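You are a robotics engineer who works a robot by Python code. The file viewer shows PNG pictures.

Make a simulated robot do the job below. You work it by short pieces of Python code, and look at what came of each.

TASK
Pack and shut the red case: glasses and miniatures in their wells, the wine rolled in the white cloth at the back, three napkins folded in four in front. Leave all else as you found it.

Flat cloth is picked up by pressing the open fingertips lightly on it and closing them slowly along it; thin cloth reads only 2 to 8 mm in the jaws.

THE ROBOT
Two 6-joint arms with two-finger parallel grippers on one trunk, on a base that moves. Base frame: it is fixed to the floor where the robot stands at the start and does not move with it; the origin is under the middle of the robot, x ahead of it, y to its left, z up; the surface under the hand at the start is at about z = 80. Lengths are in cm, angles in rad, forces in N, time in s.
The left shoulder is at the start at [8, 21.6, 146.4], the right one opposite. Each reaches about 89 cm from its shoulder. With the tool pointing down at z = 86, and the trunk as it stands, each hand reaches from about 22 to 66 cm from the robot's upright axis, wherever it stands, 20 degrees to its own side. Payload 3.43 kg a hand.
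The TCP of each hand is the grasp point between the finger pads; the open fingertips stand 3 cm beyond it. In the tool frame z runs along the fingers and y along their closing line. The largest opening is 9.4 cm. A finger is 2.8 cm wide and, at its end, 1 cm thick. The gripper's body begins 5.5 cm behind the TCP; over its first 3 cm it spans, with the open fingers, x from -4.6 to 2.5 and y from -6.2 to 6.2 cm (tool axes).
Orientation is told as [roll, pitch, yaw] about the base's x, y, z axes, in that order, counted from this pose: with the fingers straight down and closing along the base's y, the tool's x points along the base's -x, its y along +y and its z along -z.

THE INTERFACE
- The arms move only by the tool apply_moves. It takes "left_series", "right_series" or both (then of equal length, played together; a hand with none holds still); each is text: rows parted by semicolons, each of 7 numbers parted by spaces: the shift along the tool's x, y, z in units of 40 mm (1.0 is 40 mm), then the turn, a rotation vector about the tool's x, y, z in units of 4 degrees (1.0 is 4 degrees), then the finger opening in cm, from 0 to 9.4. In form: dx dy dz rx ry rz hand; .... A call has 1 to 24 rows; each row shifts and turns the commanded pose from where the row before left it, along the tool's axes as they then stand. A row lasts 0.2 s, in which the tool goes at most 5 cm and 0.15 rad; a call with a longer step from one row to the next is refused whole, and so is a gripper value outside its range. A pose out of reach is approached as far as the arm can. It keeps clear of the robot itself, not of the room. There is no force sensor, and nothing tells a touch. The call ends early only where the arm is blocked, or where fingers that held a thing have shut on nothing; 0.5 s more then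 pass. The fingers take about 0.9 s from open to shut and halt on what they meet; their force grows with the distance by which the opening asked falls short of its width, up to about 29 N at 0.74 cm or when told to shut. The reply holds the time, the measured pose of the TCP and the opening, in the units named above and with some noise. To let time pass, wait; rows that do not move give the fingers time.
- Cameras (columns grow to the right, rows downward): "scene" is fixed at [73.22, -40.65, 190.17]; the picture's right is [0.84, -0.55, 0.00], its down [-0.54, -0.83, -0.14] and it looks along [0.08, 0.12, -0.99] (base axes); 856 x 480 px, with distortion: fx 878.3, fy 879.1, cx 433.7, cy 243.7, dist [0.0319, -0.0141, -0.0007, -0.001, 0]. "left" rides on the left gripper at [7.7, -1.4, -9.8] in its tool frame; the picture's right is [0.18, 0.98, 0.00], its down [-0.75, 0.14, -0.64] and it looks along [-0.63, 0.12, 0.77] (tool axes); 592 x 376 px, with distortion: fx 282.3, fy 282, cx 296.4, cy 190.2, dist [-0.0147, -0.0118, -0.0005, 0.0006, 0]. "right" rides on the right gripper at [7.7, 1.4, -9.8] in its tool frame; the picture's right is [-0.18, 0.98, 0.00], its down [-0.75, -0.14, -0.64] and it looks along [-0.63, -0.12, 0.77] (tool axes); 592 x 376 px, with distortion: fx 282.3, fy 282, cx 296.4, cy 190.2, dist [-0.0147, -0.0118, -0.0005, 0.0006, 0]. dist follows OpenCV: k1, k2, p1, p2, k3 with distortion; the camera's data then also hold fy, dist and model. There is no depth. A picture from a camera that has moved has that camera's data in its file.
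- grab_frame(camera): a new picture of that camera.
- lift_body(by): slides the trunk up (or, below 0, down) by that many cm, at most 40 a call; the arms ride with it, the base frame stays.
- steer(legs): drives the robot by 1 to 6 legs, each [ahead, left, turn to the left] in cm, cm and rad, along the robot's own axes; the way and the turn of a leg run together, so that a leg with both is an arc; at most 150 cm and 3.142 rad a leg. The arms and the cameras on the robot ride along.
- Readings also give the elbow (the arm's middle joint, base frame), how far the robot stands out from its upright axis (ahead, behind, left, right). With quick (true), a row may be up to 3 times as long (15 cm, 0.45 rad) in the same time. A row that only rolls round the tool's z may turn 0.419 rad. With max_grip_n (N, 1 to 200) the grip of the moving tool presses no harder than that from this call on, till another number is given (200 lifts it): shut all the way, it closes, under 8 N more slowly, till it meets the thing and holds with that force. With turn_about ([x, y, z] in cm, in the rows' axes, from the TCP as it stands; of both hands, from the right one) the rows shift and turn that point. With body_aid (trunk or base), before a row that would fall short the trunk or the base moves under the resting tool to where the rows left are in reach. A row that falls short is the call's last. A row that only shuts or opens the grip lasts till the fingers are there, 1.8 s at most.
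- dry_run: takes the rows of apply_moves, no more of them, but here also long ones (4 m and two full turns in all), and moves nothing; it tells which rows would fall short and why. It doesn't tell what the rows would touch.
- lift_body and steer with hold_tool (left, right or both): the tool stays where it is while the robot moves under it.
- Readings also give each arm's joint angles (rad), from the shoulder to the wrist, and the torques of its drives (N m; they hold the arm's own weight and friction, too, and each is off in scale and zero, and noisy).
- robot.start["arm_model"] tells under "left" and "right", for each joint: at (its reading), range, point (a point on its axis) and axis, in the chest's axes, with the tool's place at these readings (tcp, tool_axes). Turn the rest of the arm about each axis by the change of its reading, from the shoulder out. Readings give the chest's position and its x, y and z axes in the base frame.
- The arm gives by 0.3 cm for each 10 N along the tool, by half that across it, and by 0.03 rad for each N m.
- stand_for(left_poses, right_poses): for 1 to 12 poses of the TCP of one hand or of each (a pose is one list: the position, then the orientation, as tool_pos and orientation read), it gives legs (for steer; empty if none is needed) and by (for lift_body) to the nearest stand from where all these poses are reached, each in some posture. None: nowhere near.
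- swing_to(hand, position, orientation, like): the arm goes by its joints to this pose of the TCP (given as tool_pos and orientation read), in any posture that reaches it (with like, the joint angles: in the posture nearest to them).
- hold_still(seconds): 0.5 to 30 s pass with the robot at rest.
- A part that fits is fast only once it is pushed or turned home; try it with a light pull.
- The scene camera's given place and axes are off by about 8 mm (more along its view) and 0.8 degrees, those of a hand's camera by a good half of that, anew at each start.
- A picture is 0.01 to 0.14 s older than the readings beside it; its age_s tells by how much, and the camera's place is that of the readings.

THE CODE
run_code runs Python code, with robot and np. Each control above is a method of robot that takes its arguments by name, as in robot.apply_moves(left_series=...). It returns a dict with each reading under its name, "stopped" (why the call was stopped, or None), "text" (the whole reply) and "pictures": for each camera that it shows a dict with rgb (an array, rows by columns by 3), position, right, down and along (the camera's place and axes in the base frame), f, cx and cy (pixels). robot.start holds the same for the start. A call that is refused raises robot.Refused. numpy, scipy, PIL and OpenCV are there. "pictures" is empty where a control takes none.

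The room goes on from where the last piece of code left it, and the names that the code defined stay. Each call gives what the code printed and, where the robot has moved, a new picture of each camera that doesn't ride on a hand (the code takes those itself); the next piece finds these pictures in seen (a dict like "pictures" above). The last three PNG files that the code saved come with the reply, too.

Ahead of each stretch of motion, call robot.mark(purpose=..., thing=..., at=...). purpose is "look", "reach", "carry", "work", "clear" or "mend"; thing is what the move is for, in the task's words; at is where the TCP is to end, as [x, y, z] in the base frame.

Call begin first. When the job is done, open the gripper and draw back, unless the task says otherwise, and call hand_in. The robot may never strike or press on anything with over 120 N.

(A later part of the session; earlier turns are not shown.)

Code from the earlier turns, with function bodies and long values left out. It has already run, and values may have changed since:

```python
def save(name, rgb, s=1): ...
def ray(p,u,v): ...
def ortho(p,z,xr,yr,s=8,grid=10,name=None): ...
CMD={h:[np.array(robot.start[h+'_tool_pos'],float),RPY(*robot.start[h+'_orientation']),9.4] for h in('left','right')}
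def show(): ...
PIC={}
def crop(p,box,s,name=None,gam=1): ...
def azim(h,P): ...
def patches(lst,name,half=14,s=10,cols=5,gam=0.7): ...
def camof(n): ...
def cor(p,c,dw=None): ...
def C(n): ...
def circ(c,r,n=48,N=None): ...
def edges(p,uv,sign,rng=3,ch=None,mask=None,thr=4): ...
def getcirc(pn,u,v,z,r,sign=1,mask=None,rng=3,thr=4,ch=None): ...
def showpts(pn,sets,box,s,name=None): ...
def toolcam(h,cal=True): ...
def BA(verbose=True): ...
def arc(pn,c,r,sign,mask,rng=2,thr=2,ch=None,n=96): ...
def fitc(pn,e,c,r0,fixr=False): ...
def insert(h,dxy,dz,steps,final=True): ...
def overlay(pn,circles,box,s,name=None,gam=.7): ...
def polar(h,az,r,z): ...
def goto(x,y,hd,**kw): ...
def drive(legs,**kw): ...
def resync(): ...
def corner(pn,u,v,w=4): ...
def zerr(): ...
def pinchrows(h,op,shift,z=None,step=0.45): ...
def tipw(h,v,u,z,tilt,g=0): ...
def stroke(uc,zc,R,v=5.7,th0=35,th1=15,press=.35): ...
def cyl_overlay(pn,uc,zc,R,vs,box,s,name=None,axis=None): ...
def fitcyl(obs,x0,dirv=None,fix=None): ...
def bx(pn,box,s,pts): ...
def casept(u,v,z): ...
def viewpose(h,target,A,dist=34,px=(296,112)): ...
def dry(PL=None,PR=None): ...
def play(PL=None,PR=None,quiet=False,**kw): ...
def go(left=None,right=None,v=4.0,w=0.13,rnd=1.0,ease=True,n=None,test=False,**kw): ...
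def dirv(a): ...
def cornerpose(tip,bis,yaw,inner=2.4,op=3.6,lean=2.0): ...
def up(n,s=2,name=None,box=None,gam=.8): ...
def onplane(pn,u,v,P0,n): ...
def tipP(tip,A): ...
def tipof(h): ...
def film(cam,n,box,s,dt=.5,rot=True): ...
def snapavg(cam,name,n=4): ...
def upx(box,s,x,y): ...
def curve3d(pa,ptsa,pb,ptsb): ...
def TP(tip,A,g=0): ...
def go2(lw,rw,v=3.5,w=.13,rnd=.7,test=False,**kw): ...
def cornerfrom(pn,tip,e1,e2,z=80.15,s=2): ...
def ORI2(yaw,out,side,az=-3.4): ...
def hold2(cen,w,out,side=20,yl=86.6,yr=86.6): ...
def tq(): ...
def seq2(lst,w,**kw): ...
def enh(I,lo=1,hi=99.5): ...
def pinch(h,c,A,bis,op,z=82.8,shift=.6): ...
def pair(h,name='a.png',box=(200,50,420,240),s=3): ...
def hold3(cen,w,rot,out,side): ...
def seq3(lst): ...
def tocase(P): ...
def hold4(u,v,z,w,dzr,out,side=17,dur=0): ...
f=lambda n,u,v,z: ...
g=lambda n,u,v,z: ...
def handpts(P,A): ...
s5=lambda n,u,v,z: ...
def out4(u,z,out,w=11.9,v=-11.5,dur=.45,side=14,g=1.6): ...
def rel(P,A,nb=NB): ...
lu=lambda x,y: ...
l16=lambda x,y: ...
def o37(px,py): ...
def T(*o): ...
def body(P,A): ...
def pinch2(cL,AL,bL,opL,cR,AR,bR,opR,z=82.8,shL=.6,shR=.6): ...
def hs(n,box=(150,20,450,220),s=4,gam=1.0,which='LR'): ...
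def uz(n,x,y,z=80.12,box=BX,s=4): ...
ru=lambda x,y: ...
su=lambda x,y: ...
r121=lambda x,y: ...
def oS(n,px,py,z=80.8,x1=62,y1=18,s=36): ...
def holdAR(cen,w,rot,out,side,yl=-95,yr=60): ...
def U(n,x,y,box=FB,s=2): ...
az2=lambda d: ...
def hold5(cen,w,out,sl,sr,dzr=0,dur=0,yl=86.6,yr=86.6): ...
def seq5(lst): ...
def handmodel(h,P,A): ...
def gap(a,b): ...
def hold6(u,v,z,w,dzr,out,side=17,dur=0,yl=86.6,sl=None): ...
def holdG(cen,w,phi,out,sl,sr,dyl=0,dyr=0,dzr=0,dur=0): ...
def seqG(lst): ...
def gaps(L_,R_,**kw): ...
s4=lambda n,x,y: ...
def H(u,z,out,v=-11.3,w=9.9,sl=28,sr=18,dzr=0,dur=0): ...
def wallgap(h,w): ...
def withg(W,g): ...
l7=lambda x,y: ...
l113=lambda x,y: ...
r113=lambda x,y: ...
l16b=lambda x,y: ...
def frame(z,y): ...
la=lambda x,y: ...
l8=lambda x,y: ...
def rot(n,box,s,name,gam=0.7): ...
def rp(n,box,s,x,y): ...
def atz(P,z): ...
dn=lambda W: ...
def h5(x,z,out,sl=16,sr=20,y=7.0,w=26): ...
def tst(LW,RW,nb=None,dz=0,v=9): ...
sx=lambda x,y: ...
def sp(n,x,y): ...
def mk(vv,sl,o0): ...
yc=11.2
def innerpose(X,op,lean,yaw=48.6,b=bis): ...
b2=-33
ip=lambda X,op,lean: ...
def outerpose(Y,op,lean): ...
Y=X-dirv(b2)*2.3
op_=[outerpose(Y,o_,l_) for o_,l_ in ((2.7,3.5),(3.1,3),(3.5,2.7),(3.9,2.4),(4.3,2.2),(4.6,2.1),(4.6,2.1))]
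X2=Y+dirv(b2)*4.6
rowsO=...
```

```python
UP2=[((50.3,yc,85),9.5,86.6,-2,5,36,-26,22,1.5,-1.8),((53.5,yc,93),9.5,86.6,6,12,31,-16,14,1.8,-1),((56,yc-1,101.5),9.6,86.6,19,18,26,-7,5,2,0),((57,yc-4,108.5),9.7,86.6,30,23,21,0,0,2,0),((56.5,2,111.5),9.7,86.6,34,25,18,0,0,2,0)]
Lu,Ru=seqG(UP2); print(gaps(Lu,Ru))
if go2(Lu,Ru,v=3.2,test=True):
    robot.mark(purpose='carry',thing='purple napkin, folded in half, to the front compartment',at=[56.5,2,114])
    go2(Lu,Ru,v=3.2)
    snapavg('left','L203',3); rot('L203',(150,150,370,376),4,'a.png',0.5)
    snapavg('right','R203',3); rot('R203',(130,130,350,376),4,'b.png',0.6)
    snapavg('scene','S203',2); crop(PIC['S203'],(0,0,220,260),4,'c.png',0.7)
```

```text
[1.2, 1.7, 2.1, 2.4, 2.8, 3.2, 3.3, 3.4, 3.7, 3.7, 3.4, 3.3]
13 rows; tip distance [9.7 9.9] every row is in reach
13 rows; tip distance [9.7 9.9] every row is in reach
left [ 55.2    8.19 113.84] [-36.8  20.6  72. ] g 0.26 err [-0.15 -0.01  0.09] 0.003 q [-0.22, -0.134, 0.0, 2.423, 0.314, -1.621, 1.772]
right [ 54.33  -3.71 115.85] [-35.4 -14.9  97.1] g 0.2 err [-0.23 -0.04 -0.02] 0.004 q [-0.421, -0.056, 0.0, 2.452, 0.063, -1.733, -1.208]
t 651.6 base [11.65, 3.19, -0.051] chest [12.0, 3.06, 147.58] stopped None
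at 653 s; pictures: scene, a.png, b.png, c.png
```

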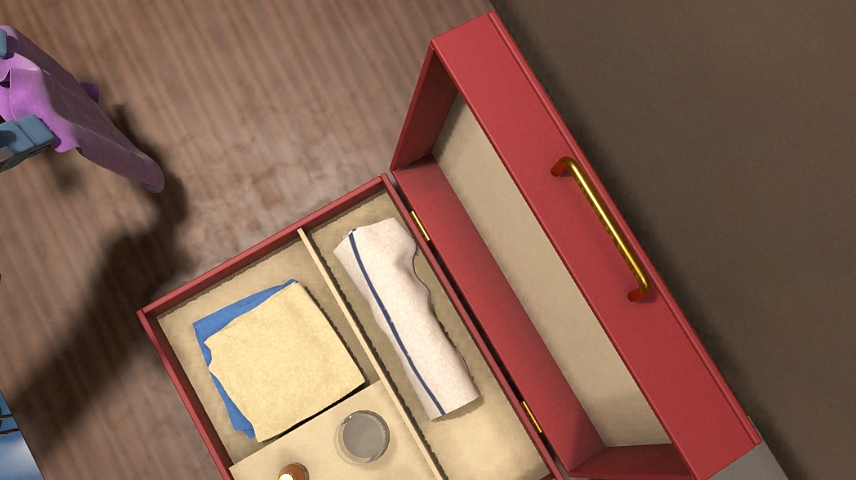

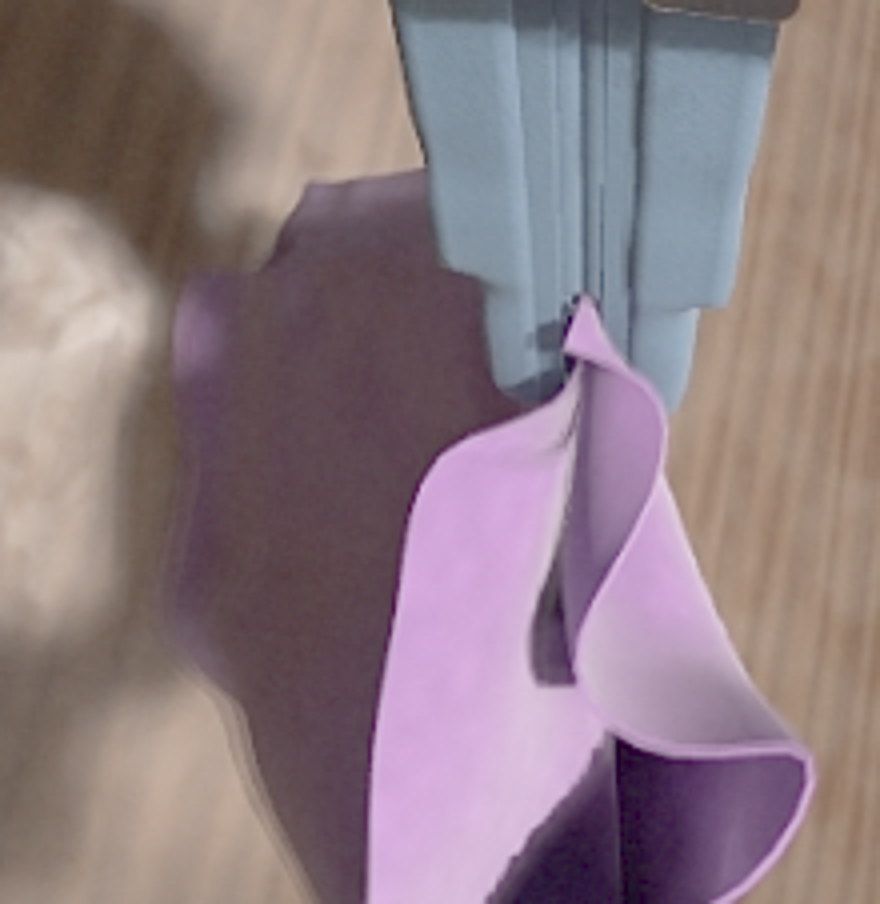

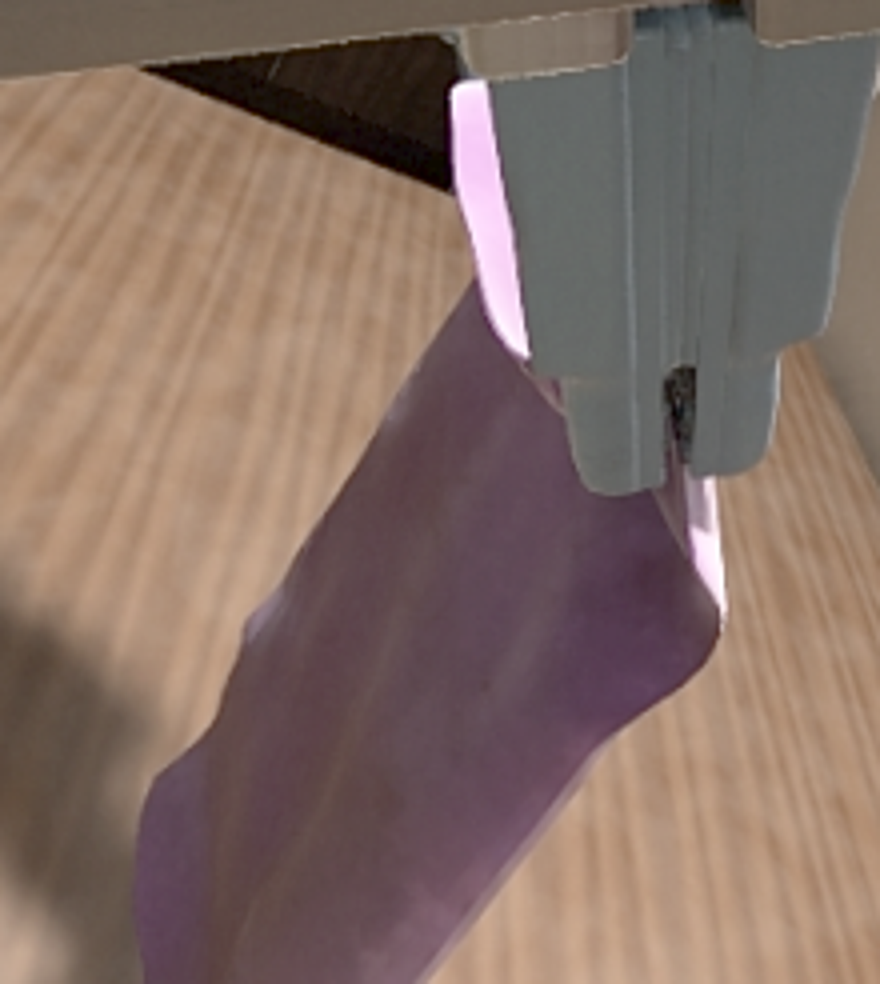

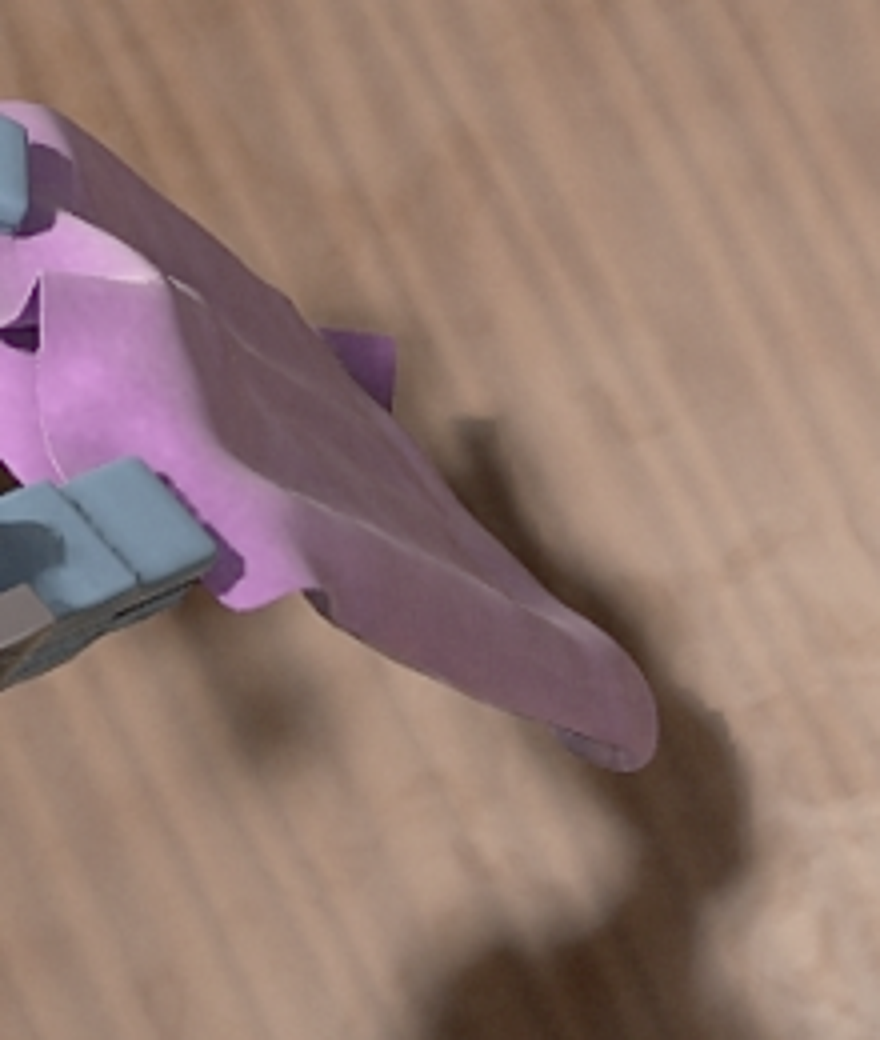

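```python
snapavg('left','L204',3); snapavg('right','R204',3); snapavg('scene','S204',2)
rot('L204',(170,170,290,340),6,'a.png',0.45)
rot('R204',(140,250,260,376),7,'b.png',0.5)
crop(PIC['S204'],(50,50,200,220),6,'c.png',0.6)
```

```text
at 653 s; pictures: a.png, b.png, c.png
```

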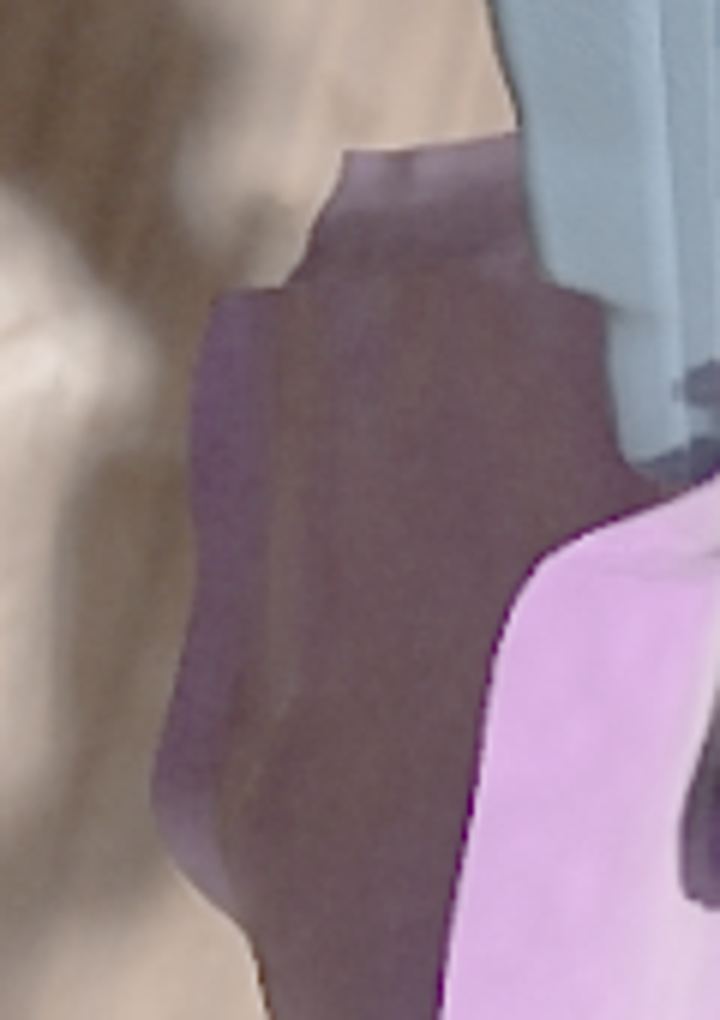

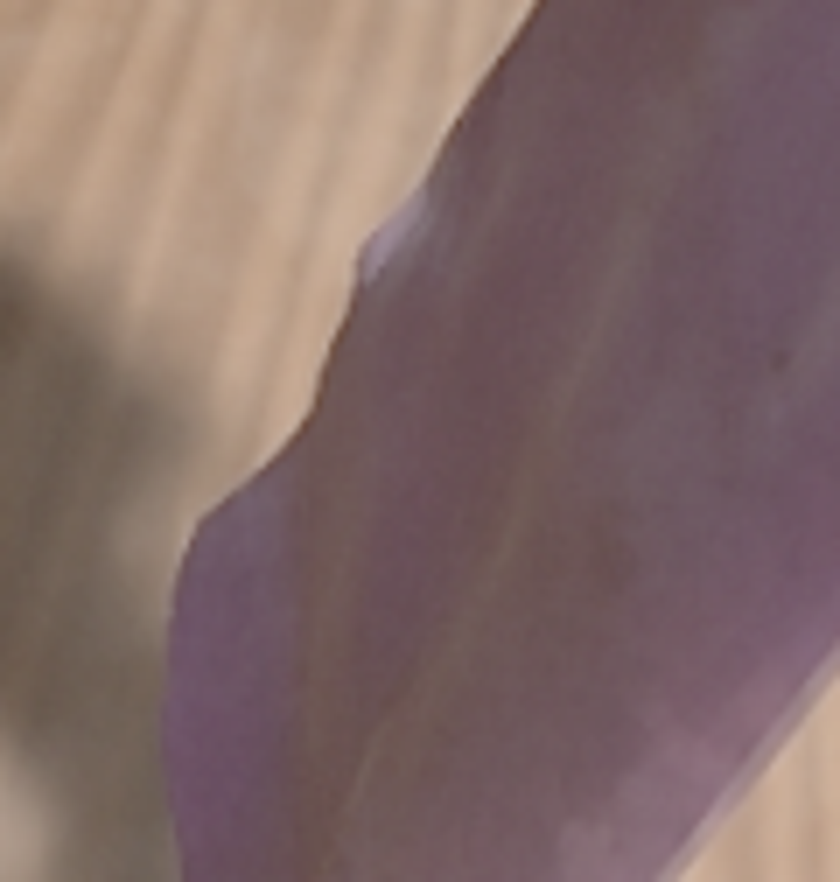

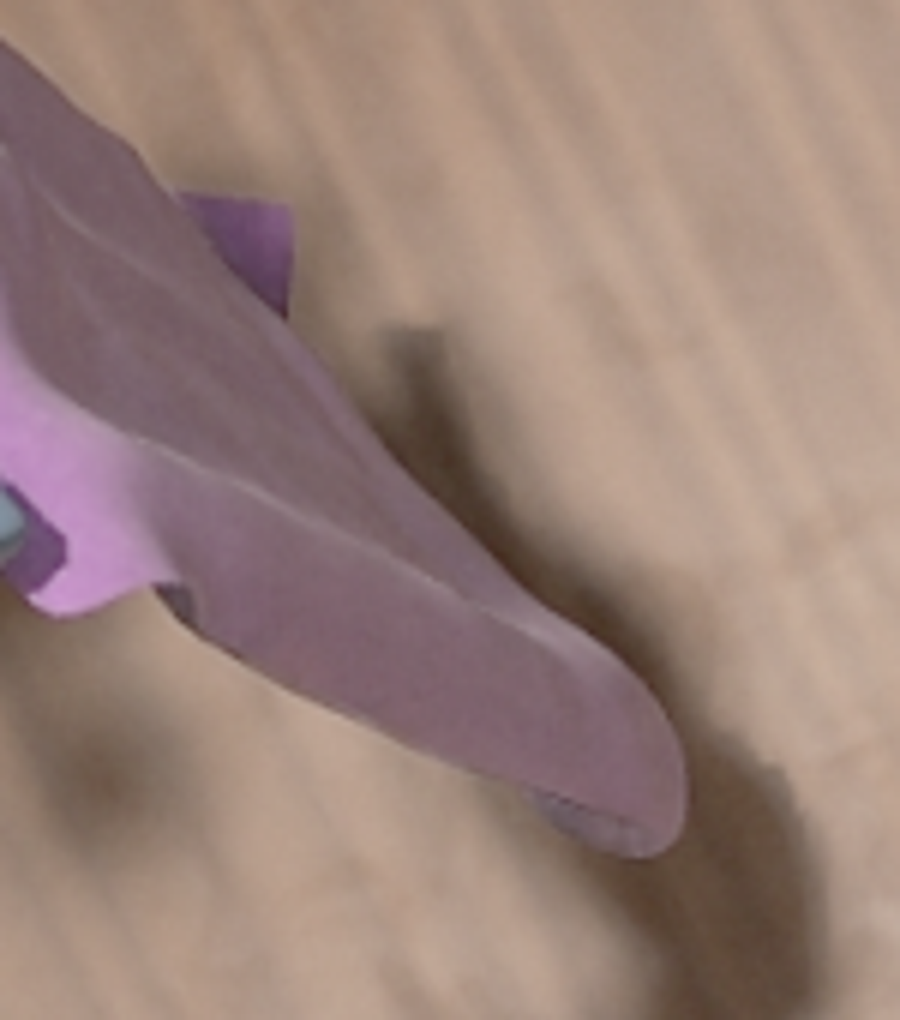

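```python
show()
```

```text
left [ 55.2    8.19 113.84] [-36.8  20.6  72. ] g 0.26 err [-0.15 -0.01  0.09] 0.003 q [-0.22, -0.134, 0.0, 2.423, 0.314, -1.621, 1.772]
right [ 54.33  -3.71 115.85] [-35.4 -14.9  97.1] g 0.2 err [-0.23 -0.04 -0.02] 0.004 q [-0.421, -0.056, 0.0, 2.452, 0.063, -1.733, -1.208]
t 651.6 base [11.65, 3.19, -0.051] chest [12.0, 3.06, 147.58] stopped None
at 653 s; pictures: none, as the robot has not moved
```

```python
snapavg('left','L206');snapavg('right','R206');snapavg('scene','S206')
rot('L206',(0,0,592,376),2,'a.png'); rot('R206',(0,0,592,376),2,'b.png'); save('c.png',PIC['S206']['rgb'],2)
```

```text
at 653 s; pictures: a.png, b.png, c.png
```

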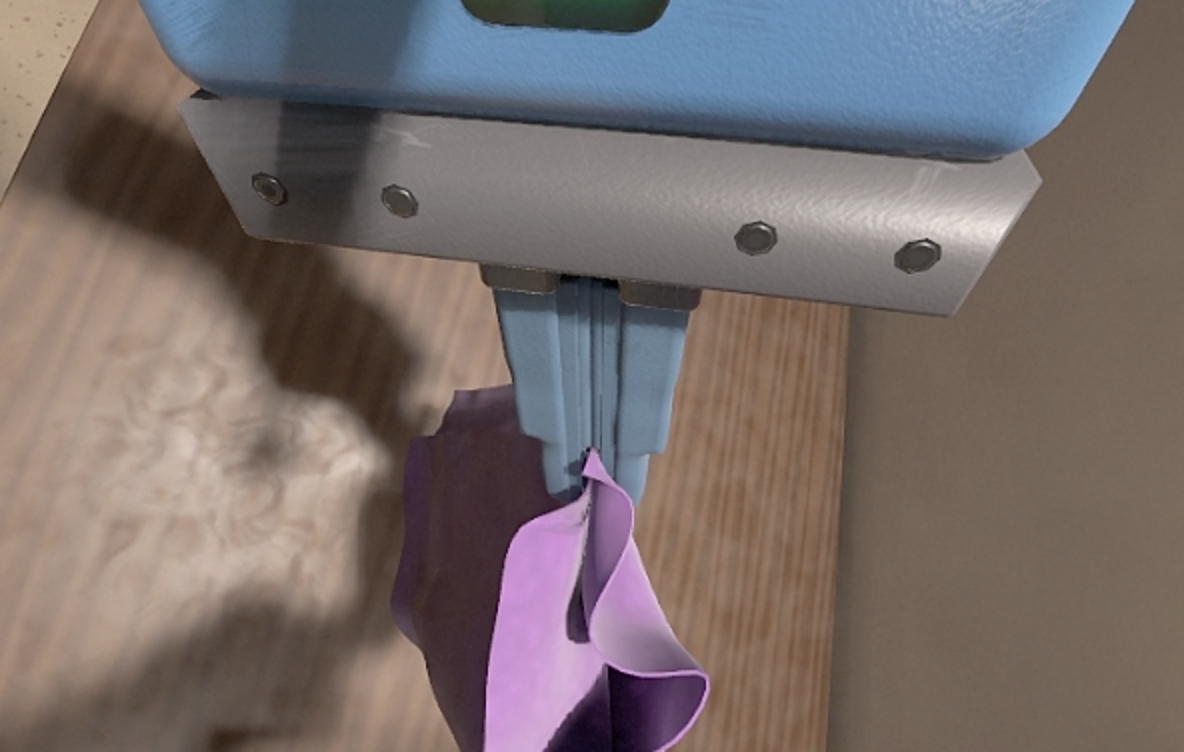

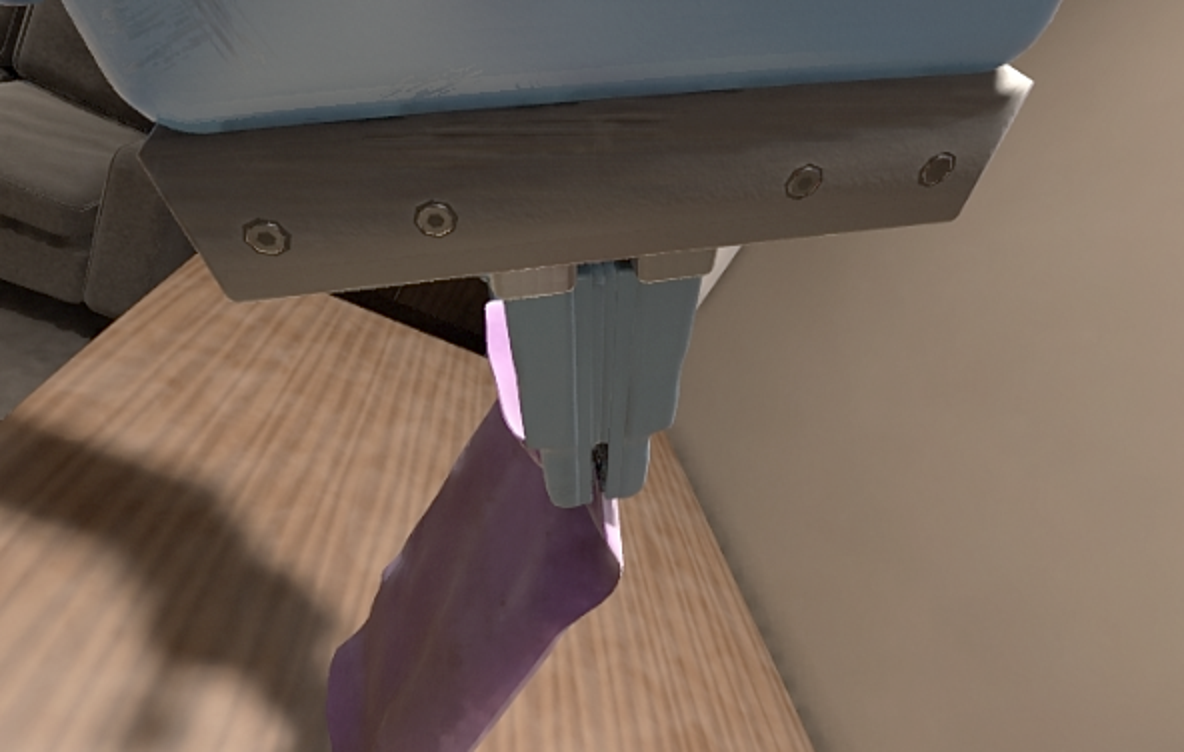

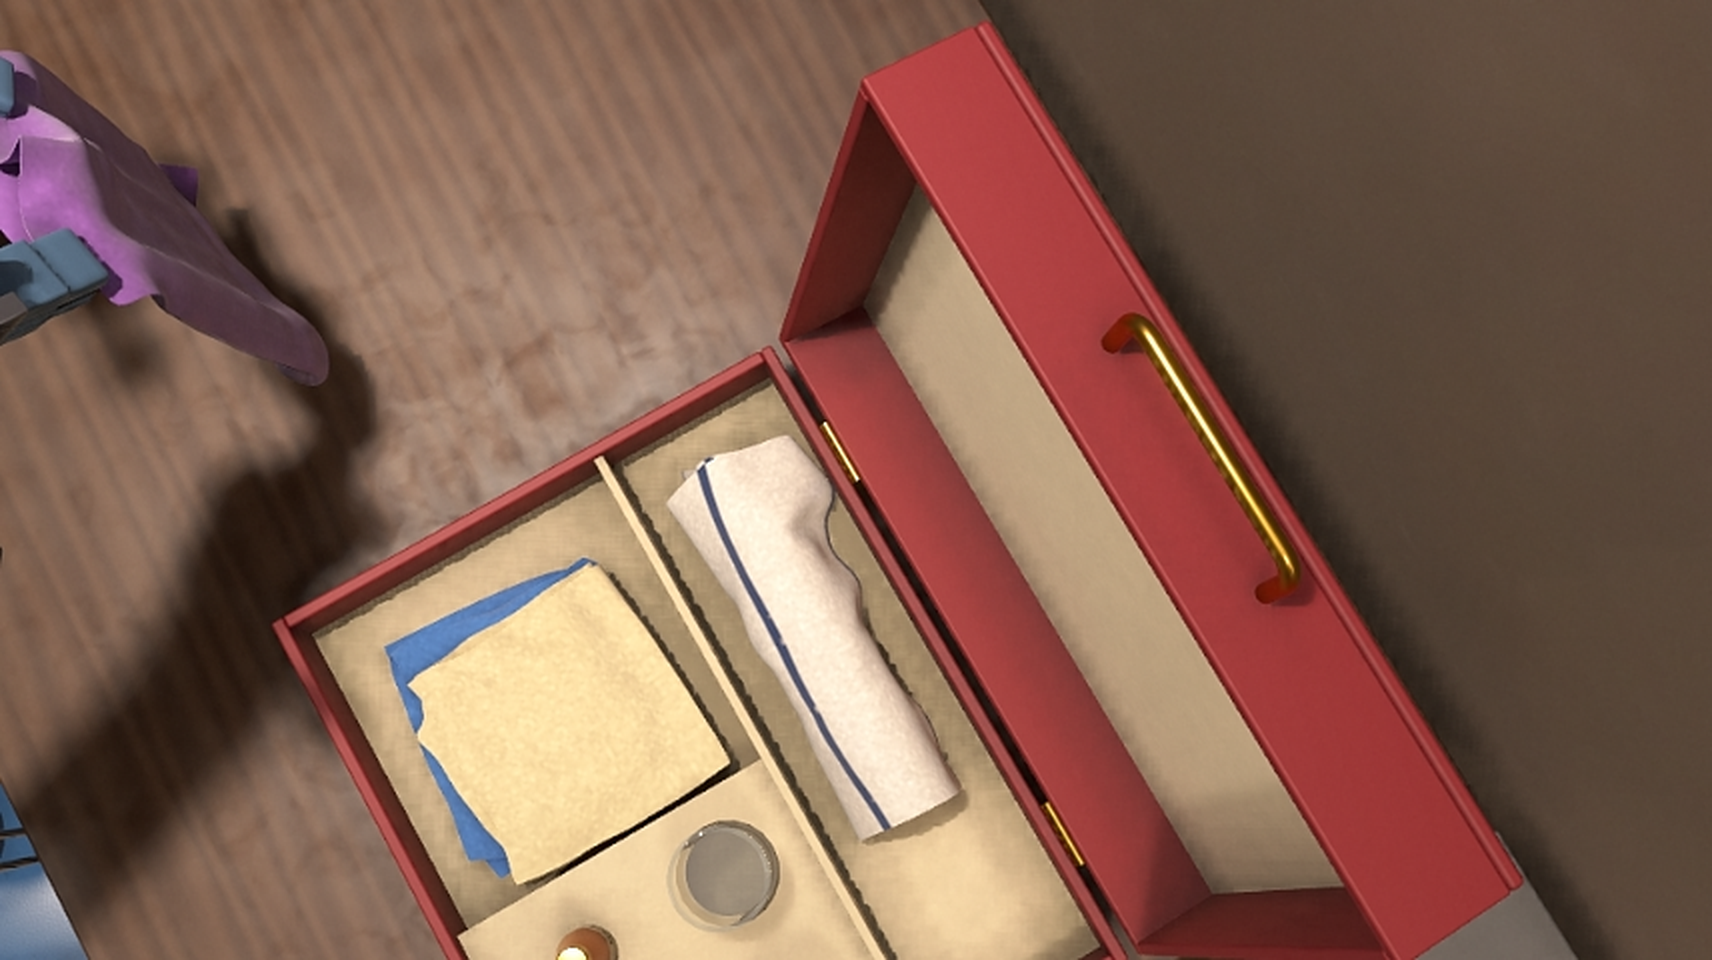

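```python
bl=(170,170,290,340); br=(140,250,260,376)
rot('L206',bl,6,'a.png',gam=.55); rot('R206',br,7,'b.png',gam=.55)
crop(PIC['S206'],(0,10,190,210),5,'c.png',gam=.6)
far=T(rp('L204',bl,6,345,152),rp('R204',br,7,360,250),(C('S206'),98.5,84.3))
near=T(rp('L204',bl,6,218,297),rp('R204',br,7,200,520))
print(np.linalg.norm(far-near))
print(tipof('left'),tipof('right'))
```

```text
[58.71 11.54 88.65] [0.44, 1.31, 1.37]
[56.44  7.99 87.39] [0.01, 0.01]
4.397467670790287
[ 56.64741222   6.83042571 111.59132137] [ 55.97695574  -2.87091183 113.48706373]
at 653 s; pictures: a.png, b.png, c.png
```

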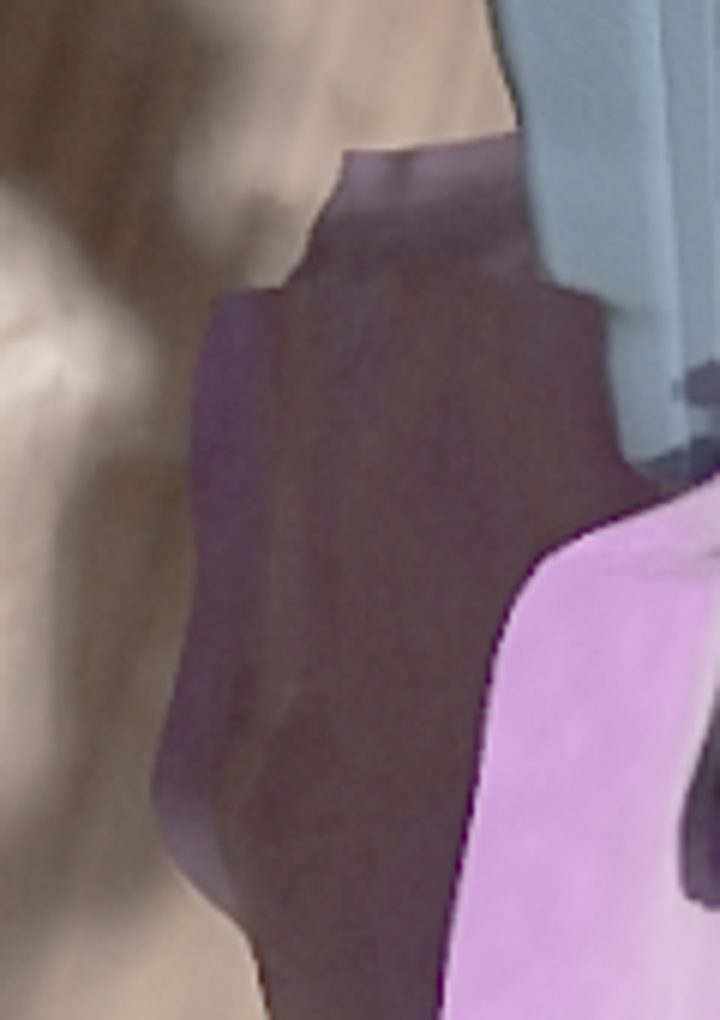

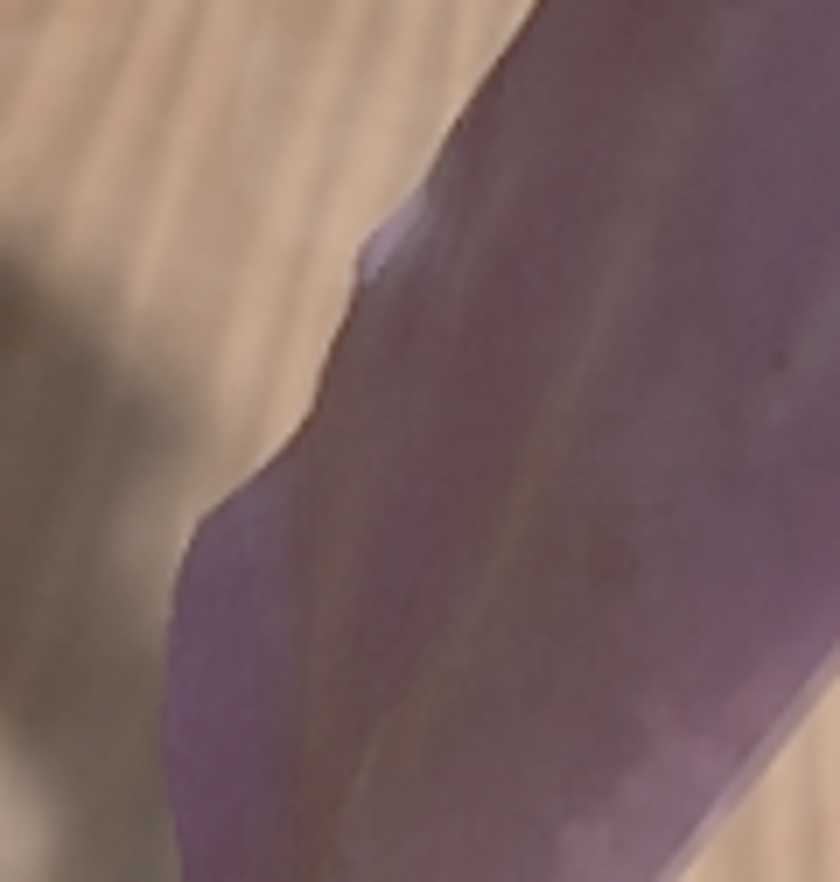

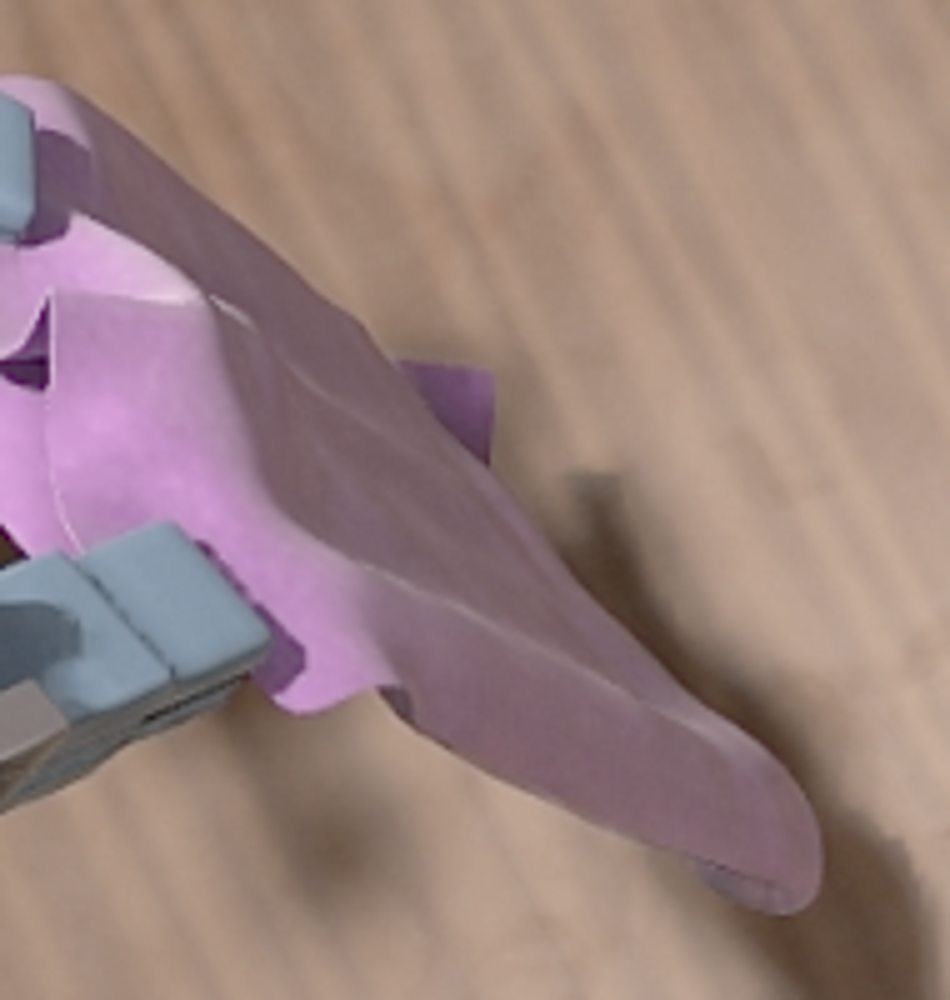

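```python
from PIL import Image
def sheet(names,box,s,file,gam=.75,cols=2):
    ims=[]
    for n in names:
        im=PIC[n]['rgb']; 
        if n[0]!='S': im=im[::-1,::-1]
        x0,y0,x1,y1=box; a=im[y0:y1,x0:x1].astype(float)/255
        ims.append(np.array(Image.fromarray((np.clip(a**gam,0,1)*255).astype(np.uint8)).resize(((x1-x0)*s,(y1-y0)*s),Image.BICUBIC)))
    while len(ims)%cols: ims.append(np.zeros_like(ims[0]))
    Image.fromarray(np.vstack([np.hstack(ims[i:i+cols]) for i in range(0,len(ims),cols)])).save(file)
sheet(['L194','L195','L196','L197','L198','L199'],(150,150,450,376),2,'a.png',cols=3)
sheet(['L200','L201','L202','L203','R203','L204'],(150,150,450,376),2,'b.png',cols=3)
sheet(['S195','S196','S197','S198','S200','S202'],(0,0,300,300),2,'c.png',cols=3)
```

```text
at 653 s; pictures: a.png, b.png, c.png
```

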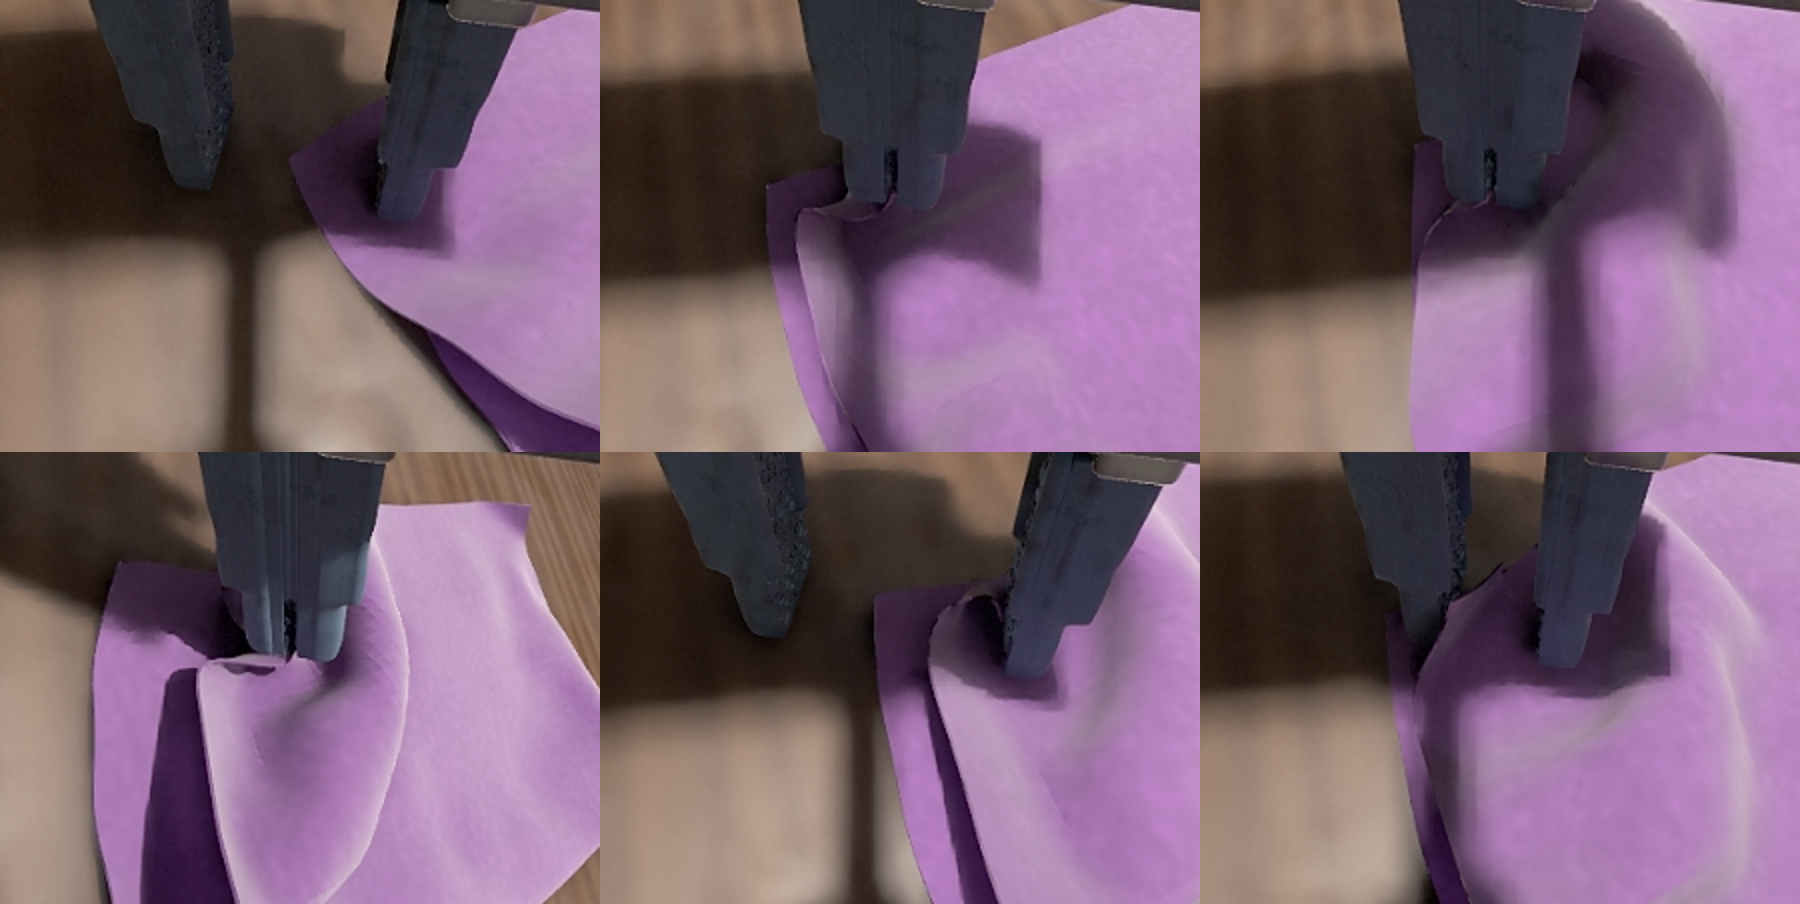

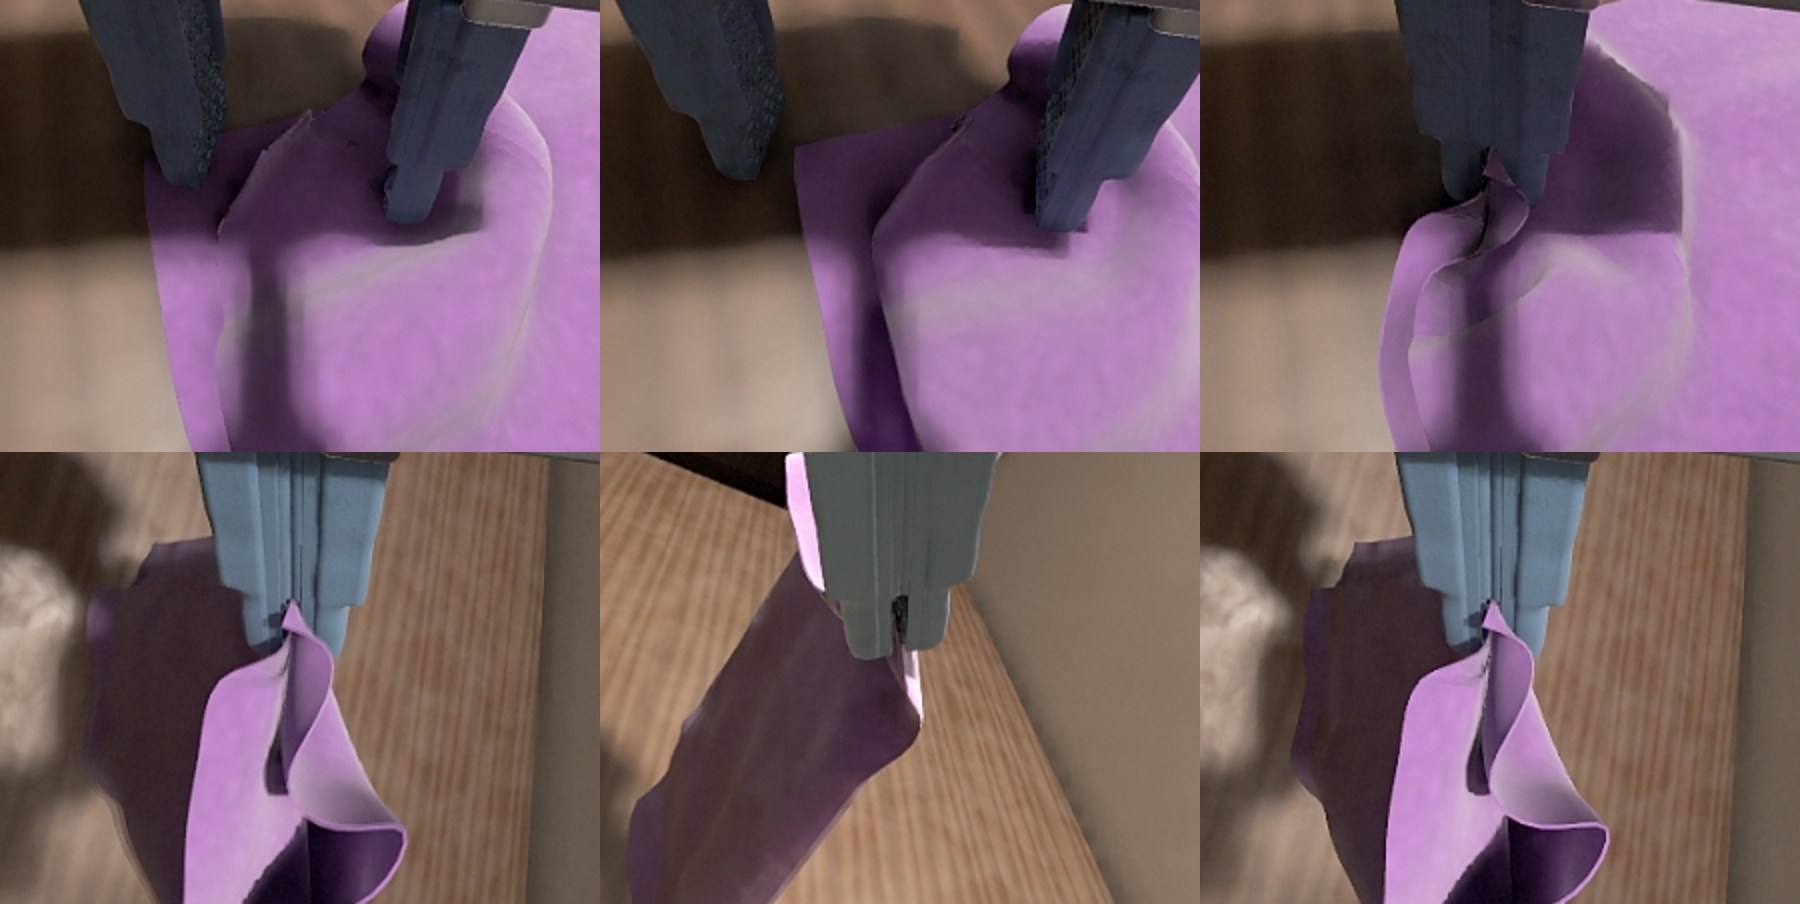

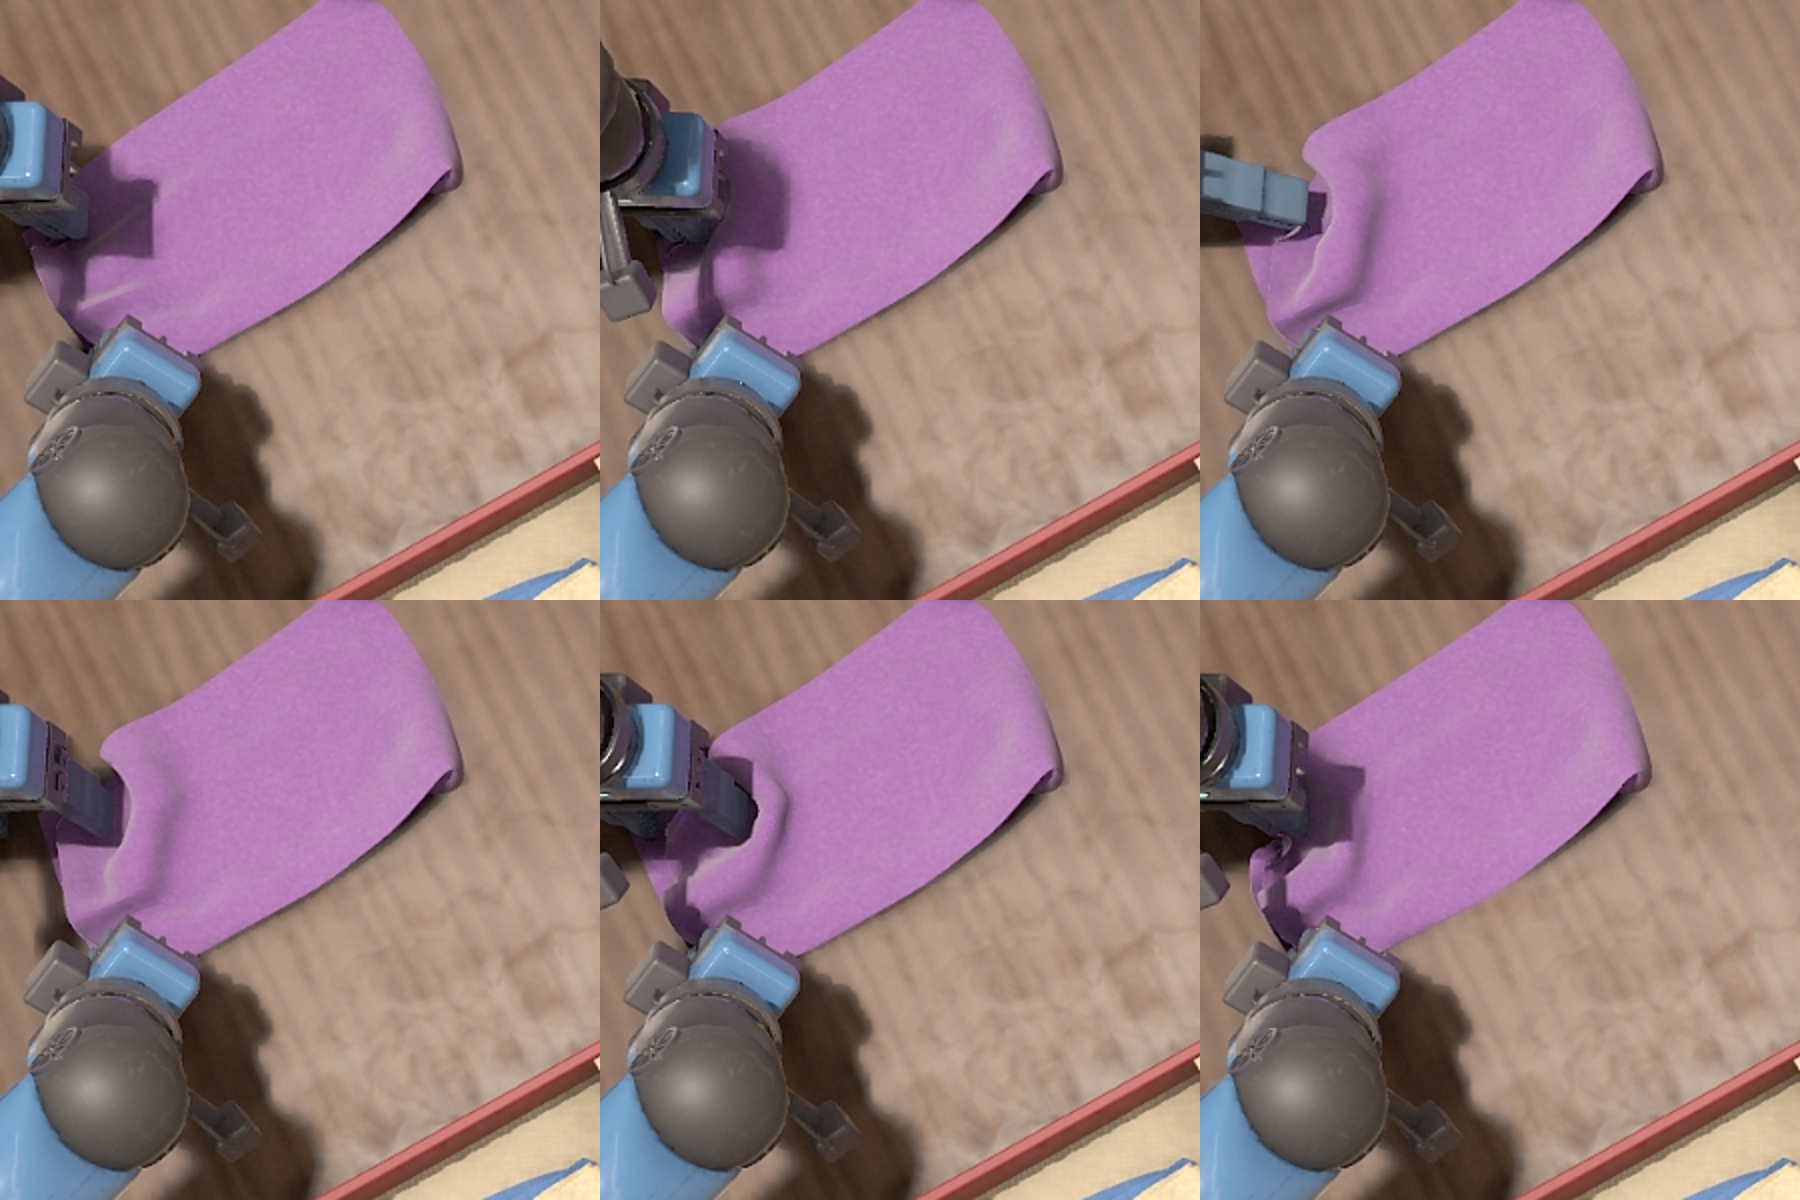

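```python
nb=(12.64,2.91,-2.75)
def relw(W): return [(*rel(P,A,nb),g) for P,A,g in W]
print(holdG(*H(5,106.5,29,-12.6,w=9.7,sl=31,dzr=2))[0][2])
# where the fold's lower end hangs
o,d=ray(C('S206'),163,186)
for x in (55.5,56.5,57.5): print((o+d*(x-o[0])/d[0]).round(1))
Hs=[H(7,110.8,33,2,w=9.7,sl=28,dzr=2),H(5.5,108.6,31,-7.5,w=9.7,sl=30.5,dzr=2),H(5,106.4,29,-12.6,w=9.7,sl=31,dzr=2)]
L_,R_=seqG(Hs); L_,R_=relw(L_),relw(R_)
go2(L_,R_,v=2.6,test=True); print(gaps(L_,R_))
```

```text
0
[55.5  6.9 57.3]
[56.5  4.2 64.8]
[57.5  1.5 72.3]
13 rows; tip distance [9.9 9.9] every row is in reach
[3.4, 3.5, 3.6, 3.8, 3.9, 4.1, 4.3, 4.5, 4.5, 4.6]
at 653 s; pictures: scene
```

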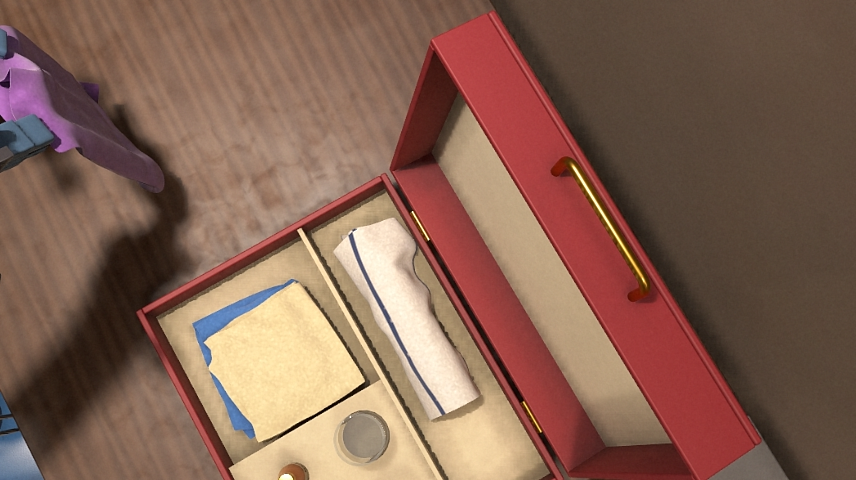

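```python
robot.mark(purpose='carry',thing='purple napkin',at=[42.4,-22.2,109])
goto(2.2,3.5,-2.75); resync()
Hs=[H(6.5,110.9,33,2,w=9.7,sl=28,dzr=2.1),H(5.3,108.8,31,-7.5,w=9.7,sl=30.5,dzr=2.2),H(5,106.3,29,-12.9,w=9.7,sl=31,dzr=2.3)]
L_,R_=seqG(Hs); L_,R_=relw(L_),relw(R_)
go2(L_,R_,v=2.4)
snapavg('left','L207',2);snapavg('right','R207',2);snapavg('scene','S207',2)
rot('L207',(0,0,592,376),2,'a.png'); rot('R207',(0,0,592,376),2,'b.png')
```

```text
left [ 45.21   8.58 113.96] [-37.   20.5  72. ] g 0.26 err [-0.29 -0.17  0.  ] 0.0 q [-0.222, -0.136, 0.0, 2.421, 0.312, -1.62, 1.772]
right [ 44.38  -3.29 116.01] [-35.7 -14.9  97.3] g 0.2 err [-0.29 -0.17  0.  ] 0.0 q [-0.422, -0.058, 0.0, 2.452, 0.063, -1.731, -1.208]
t 654.8 base [2.11, 3.43, -0.045] chest [1.92, 3.36, 147.59] stopped None
14 rows; tip distance [ 9.9 10. ] every row is in reach
left [ 41.81 -20.43 108.37] [-32.7  26.7  70.6] g 0.26 err [ 0.29  0.02 -0.18] 0.003 q [-0.937, 0.197, 0.0, 1.841, -0.023, -1.319, 2.353]
right [ 41.   -32.58 110.9 ] [-30.2 -15.7  95.6] g 0.2 err [ 0.31  0.02 -0.2 ] 0.002 q [0.688, -0.04, 0.0, 2.279, 0.611, -1.967, -2.011]
t 659.0 base [2.13, 3.43, -0.045] chest [2.4, 3.32, 147.58] stopped None
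at 659 s; pictures: scene, a.png, b.png
```

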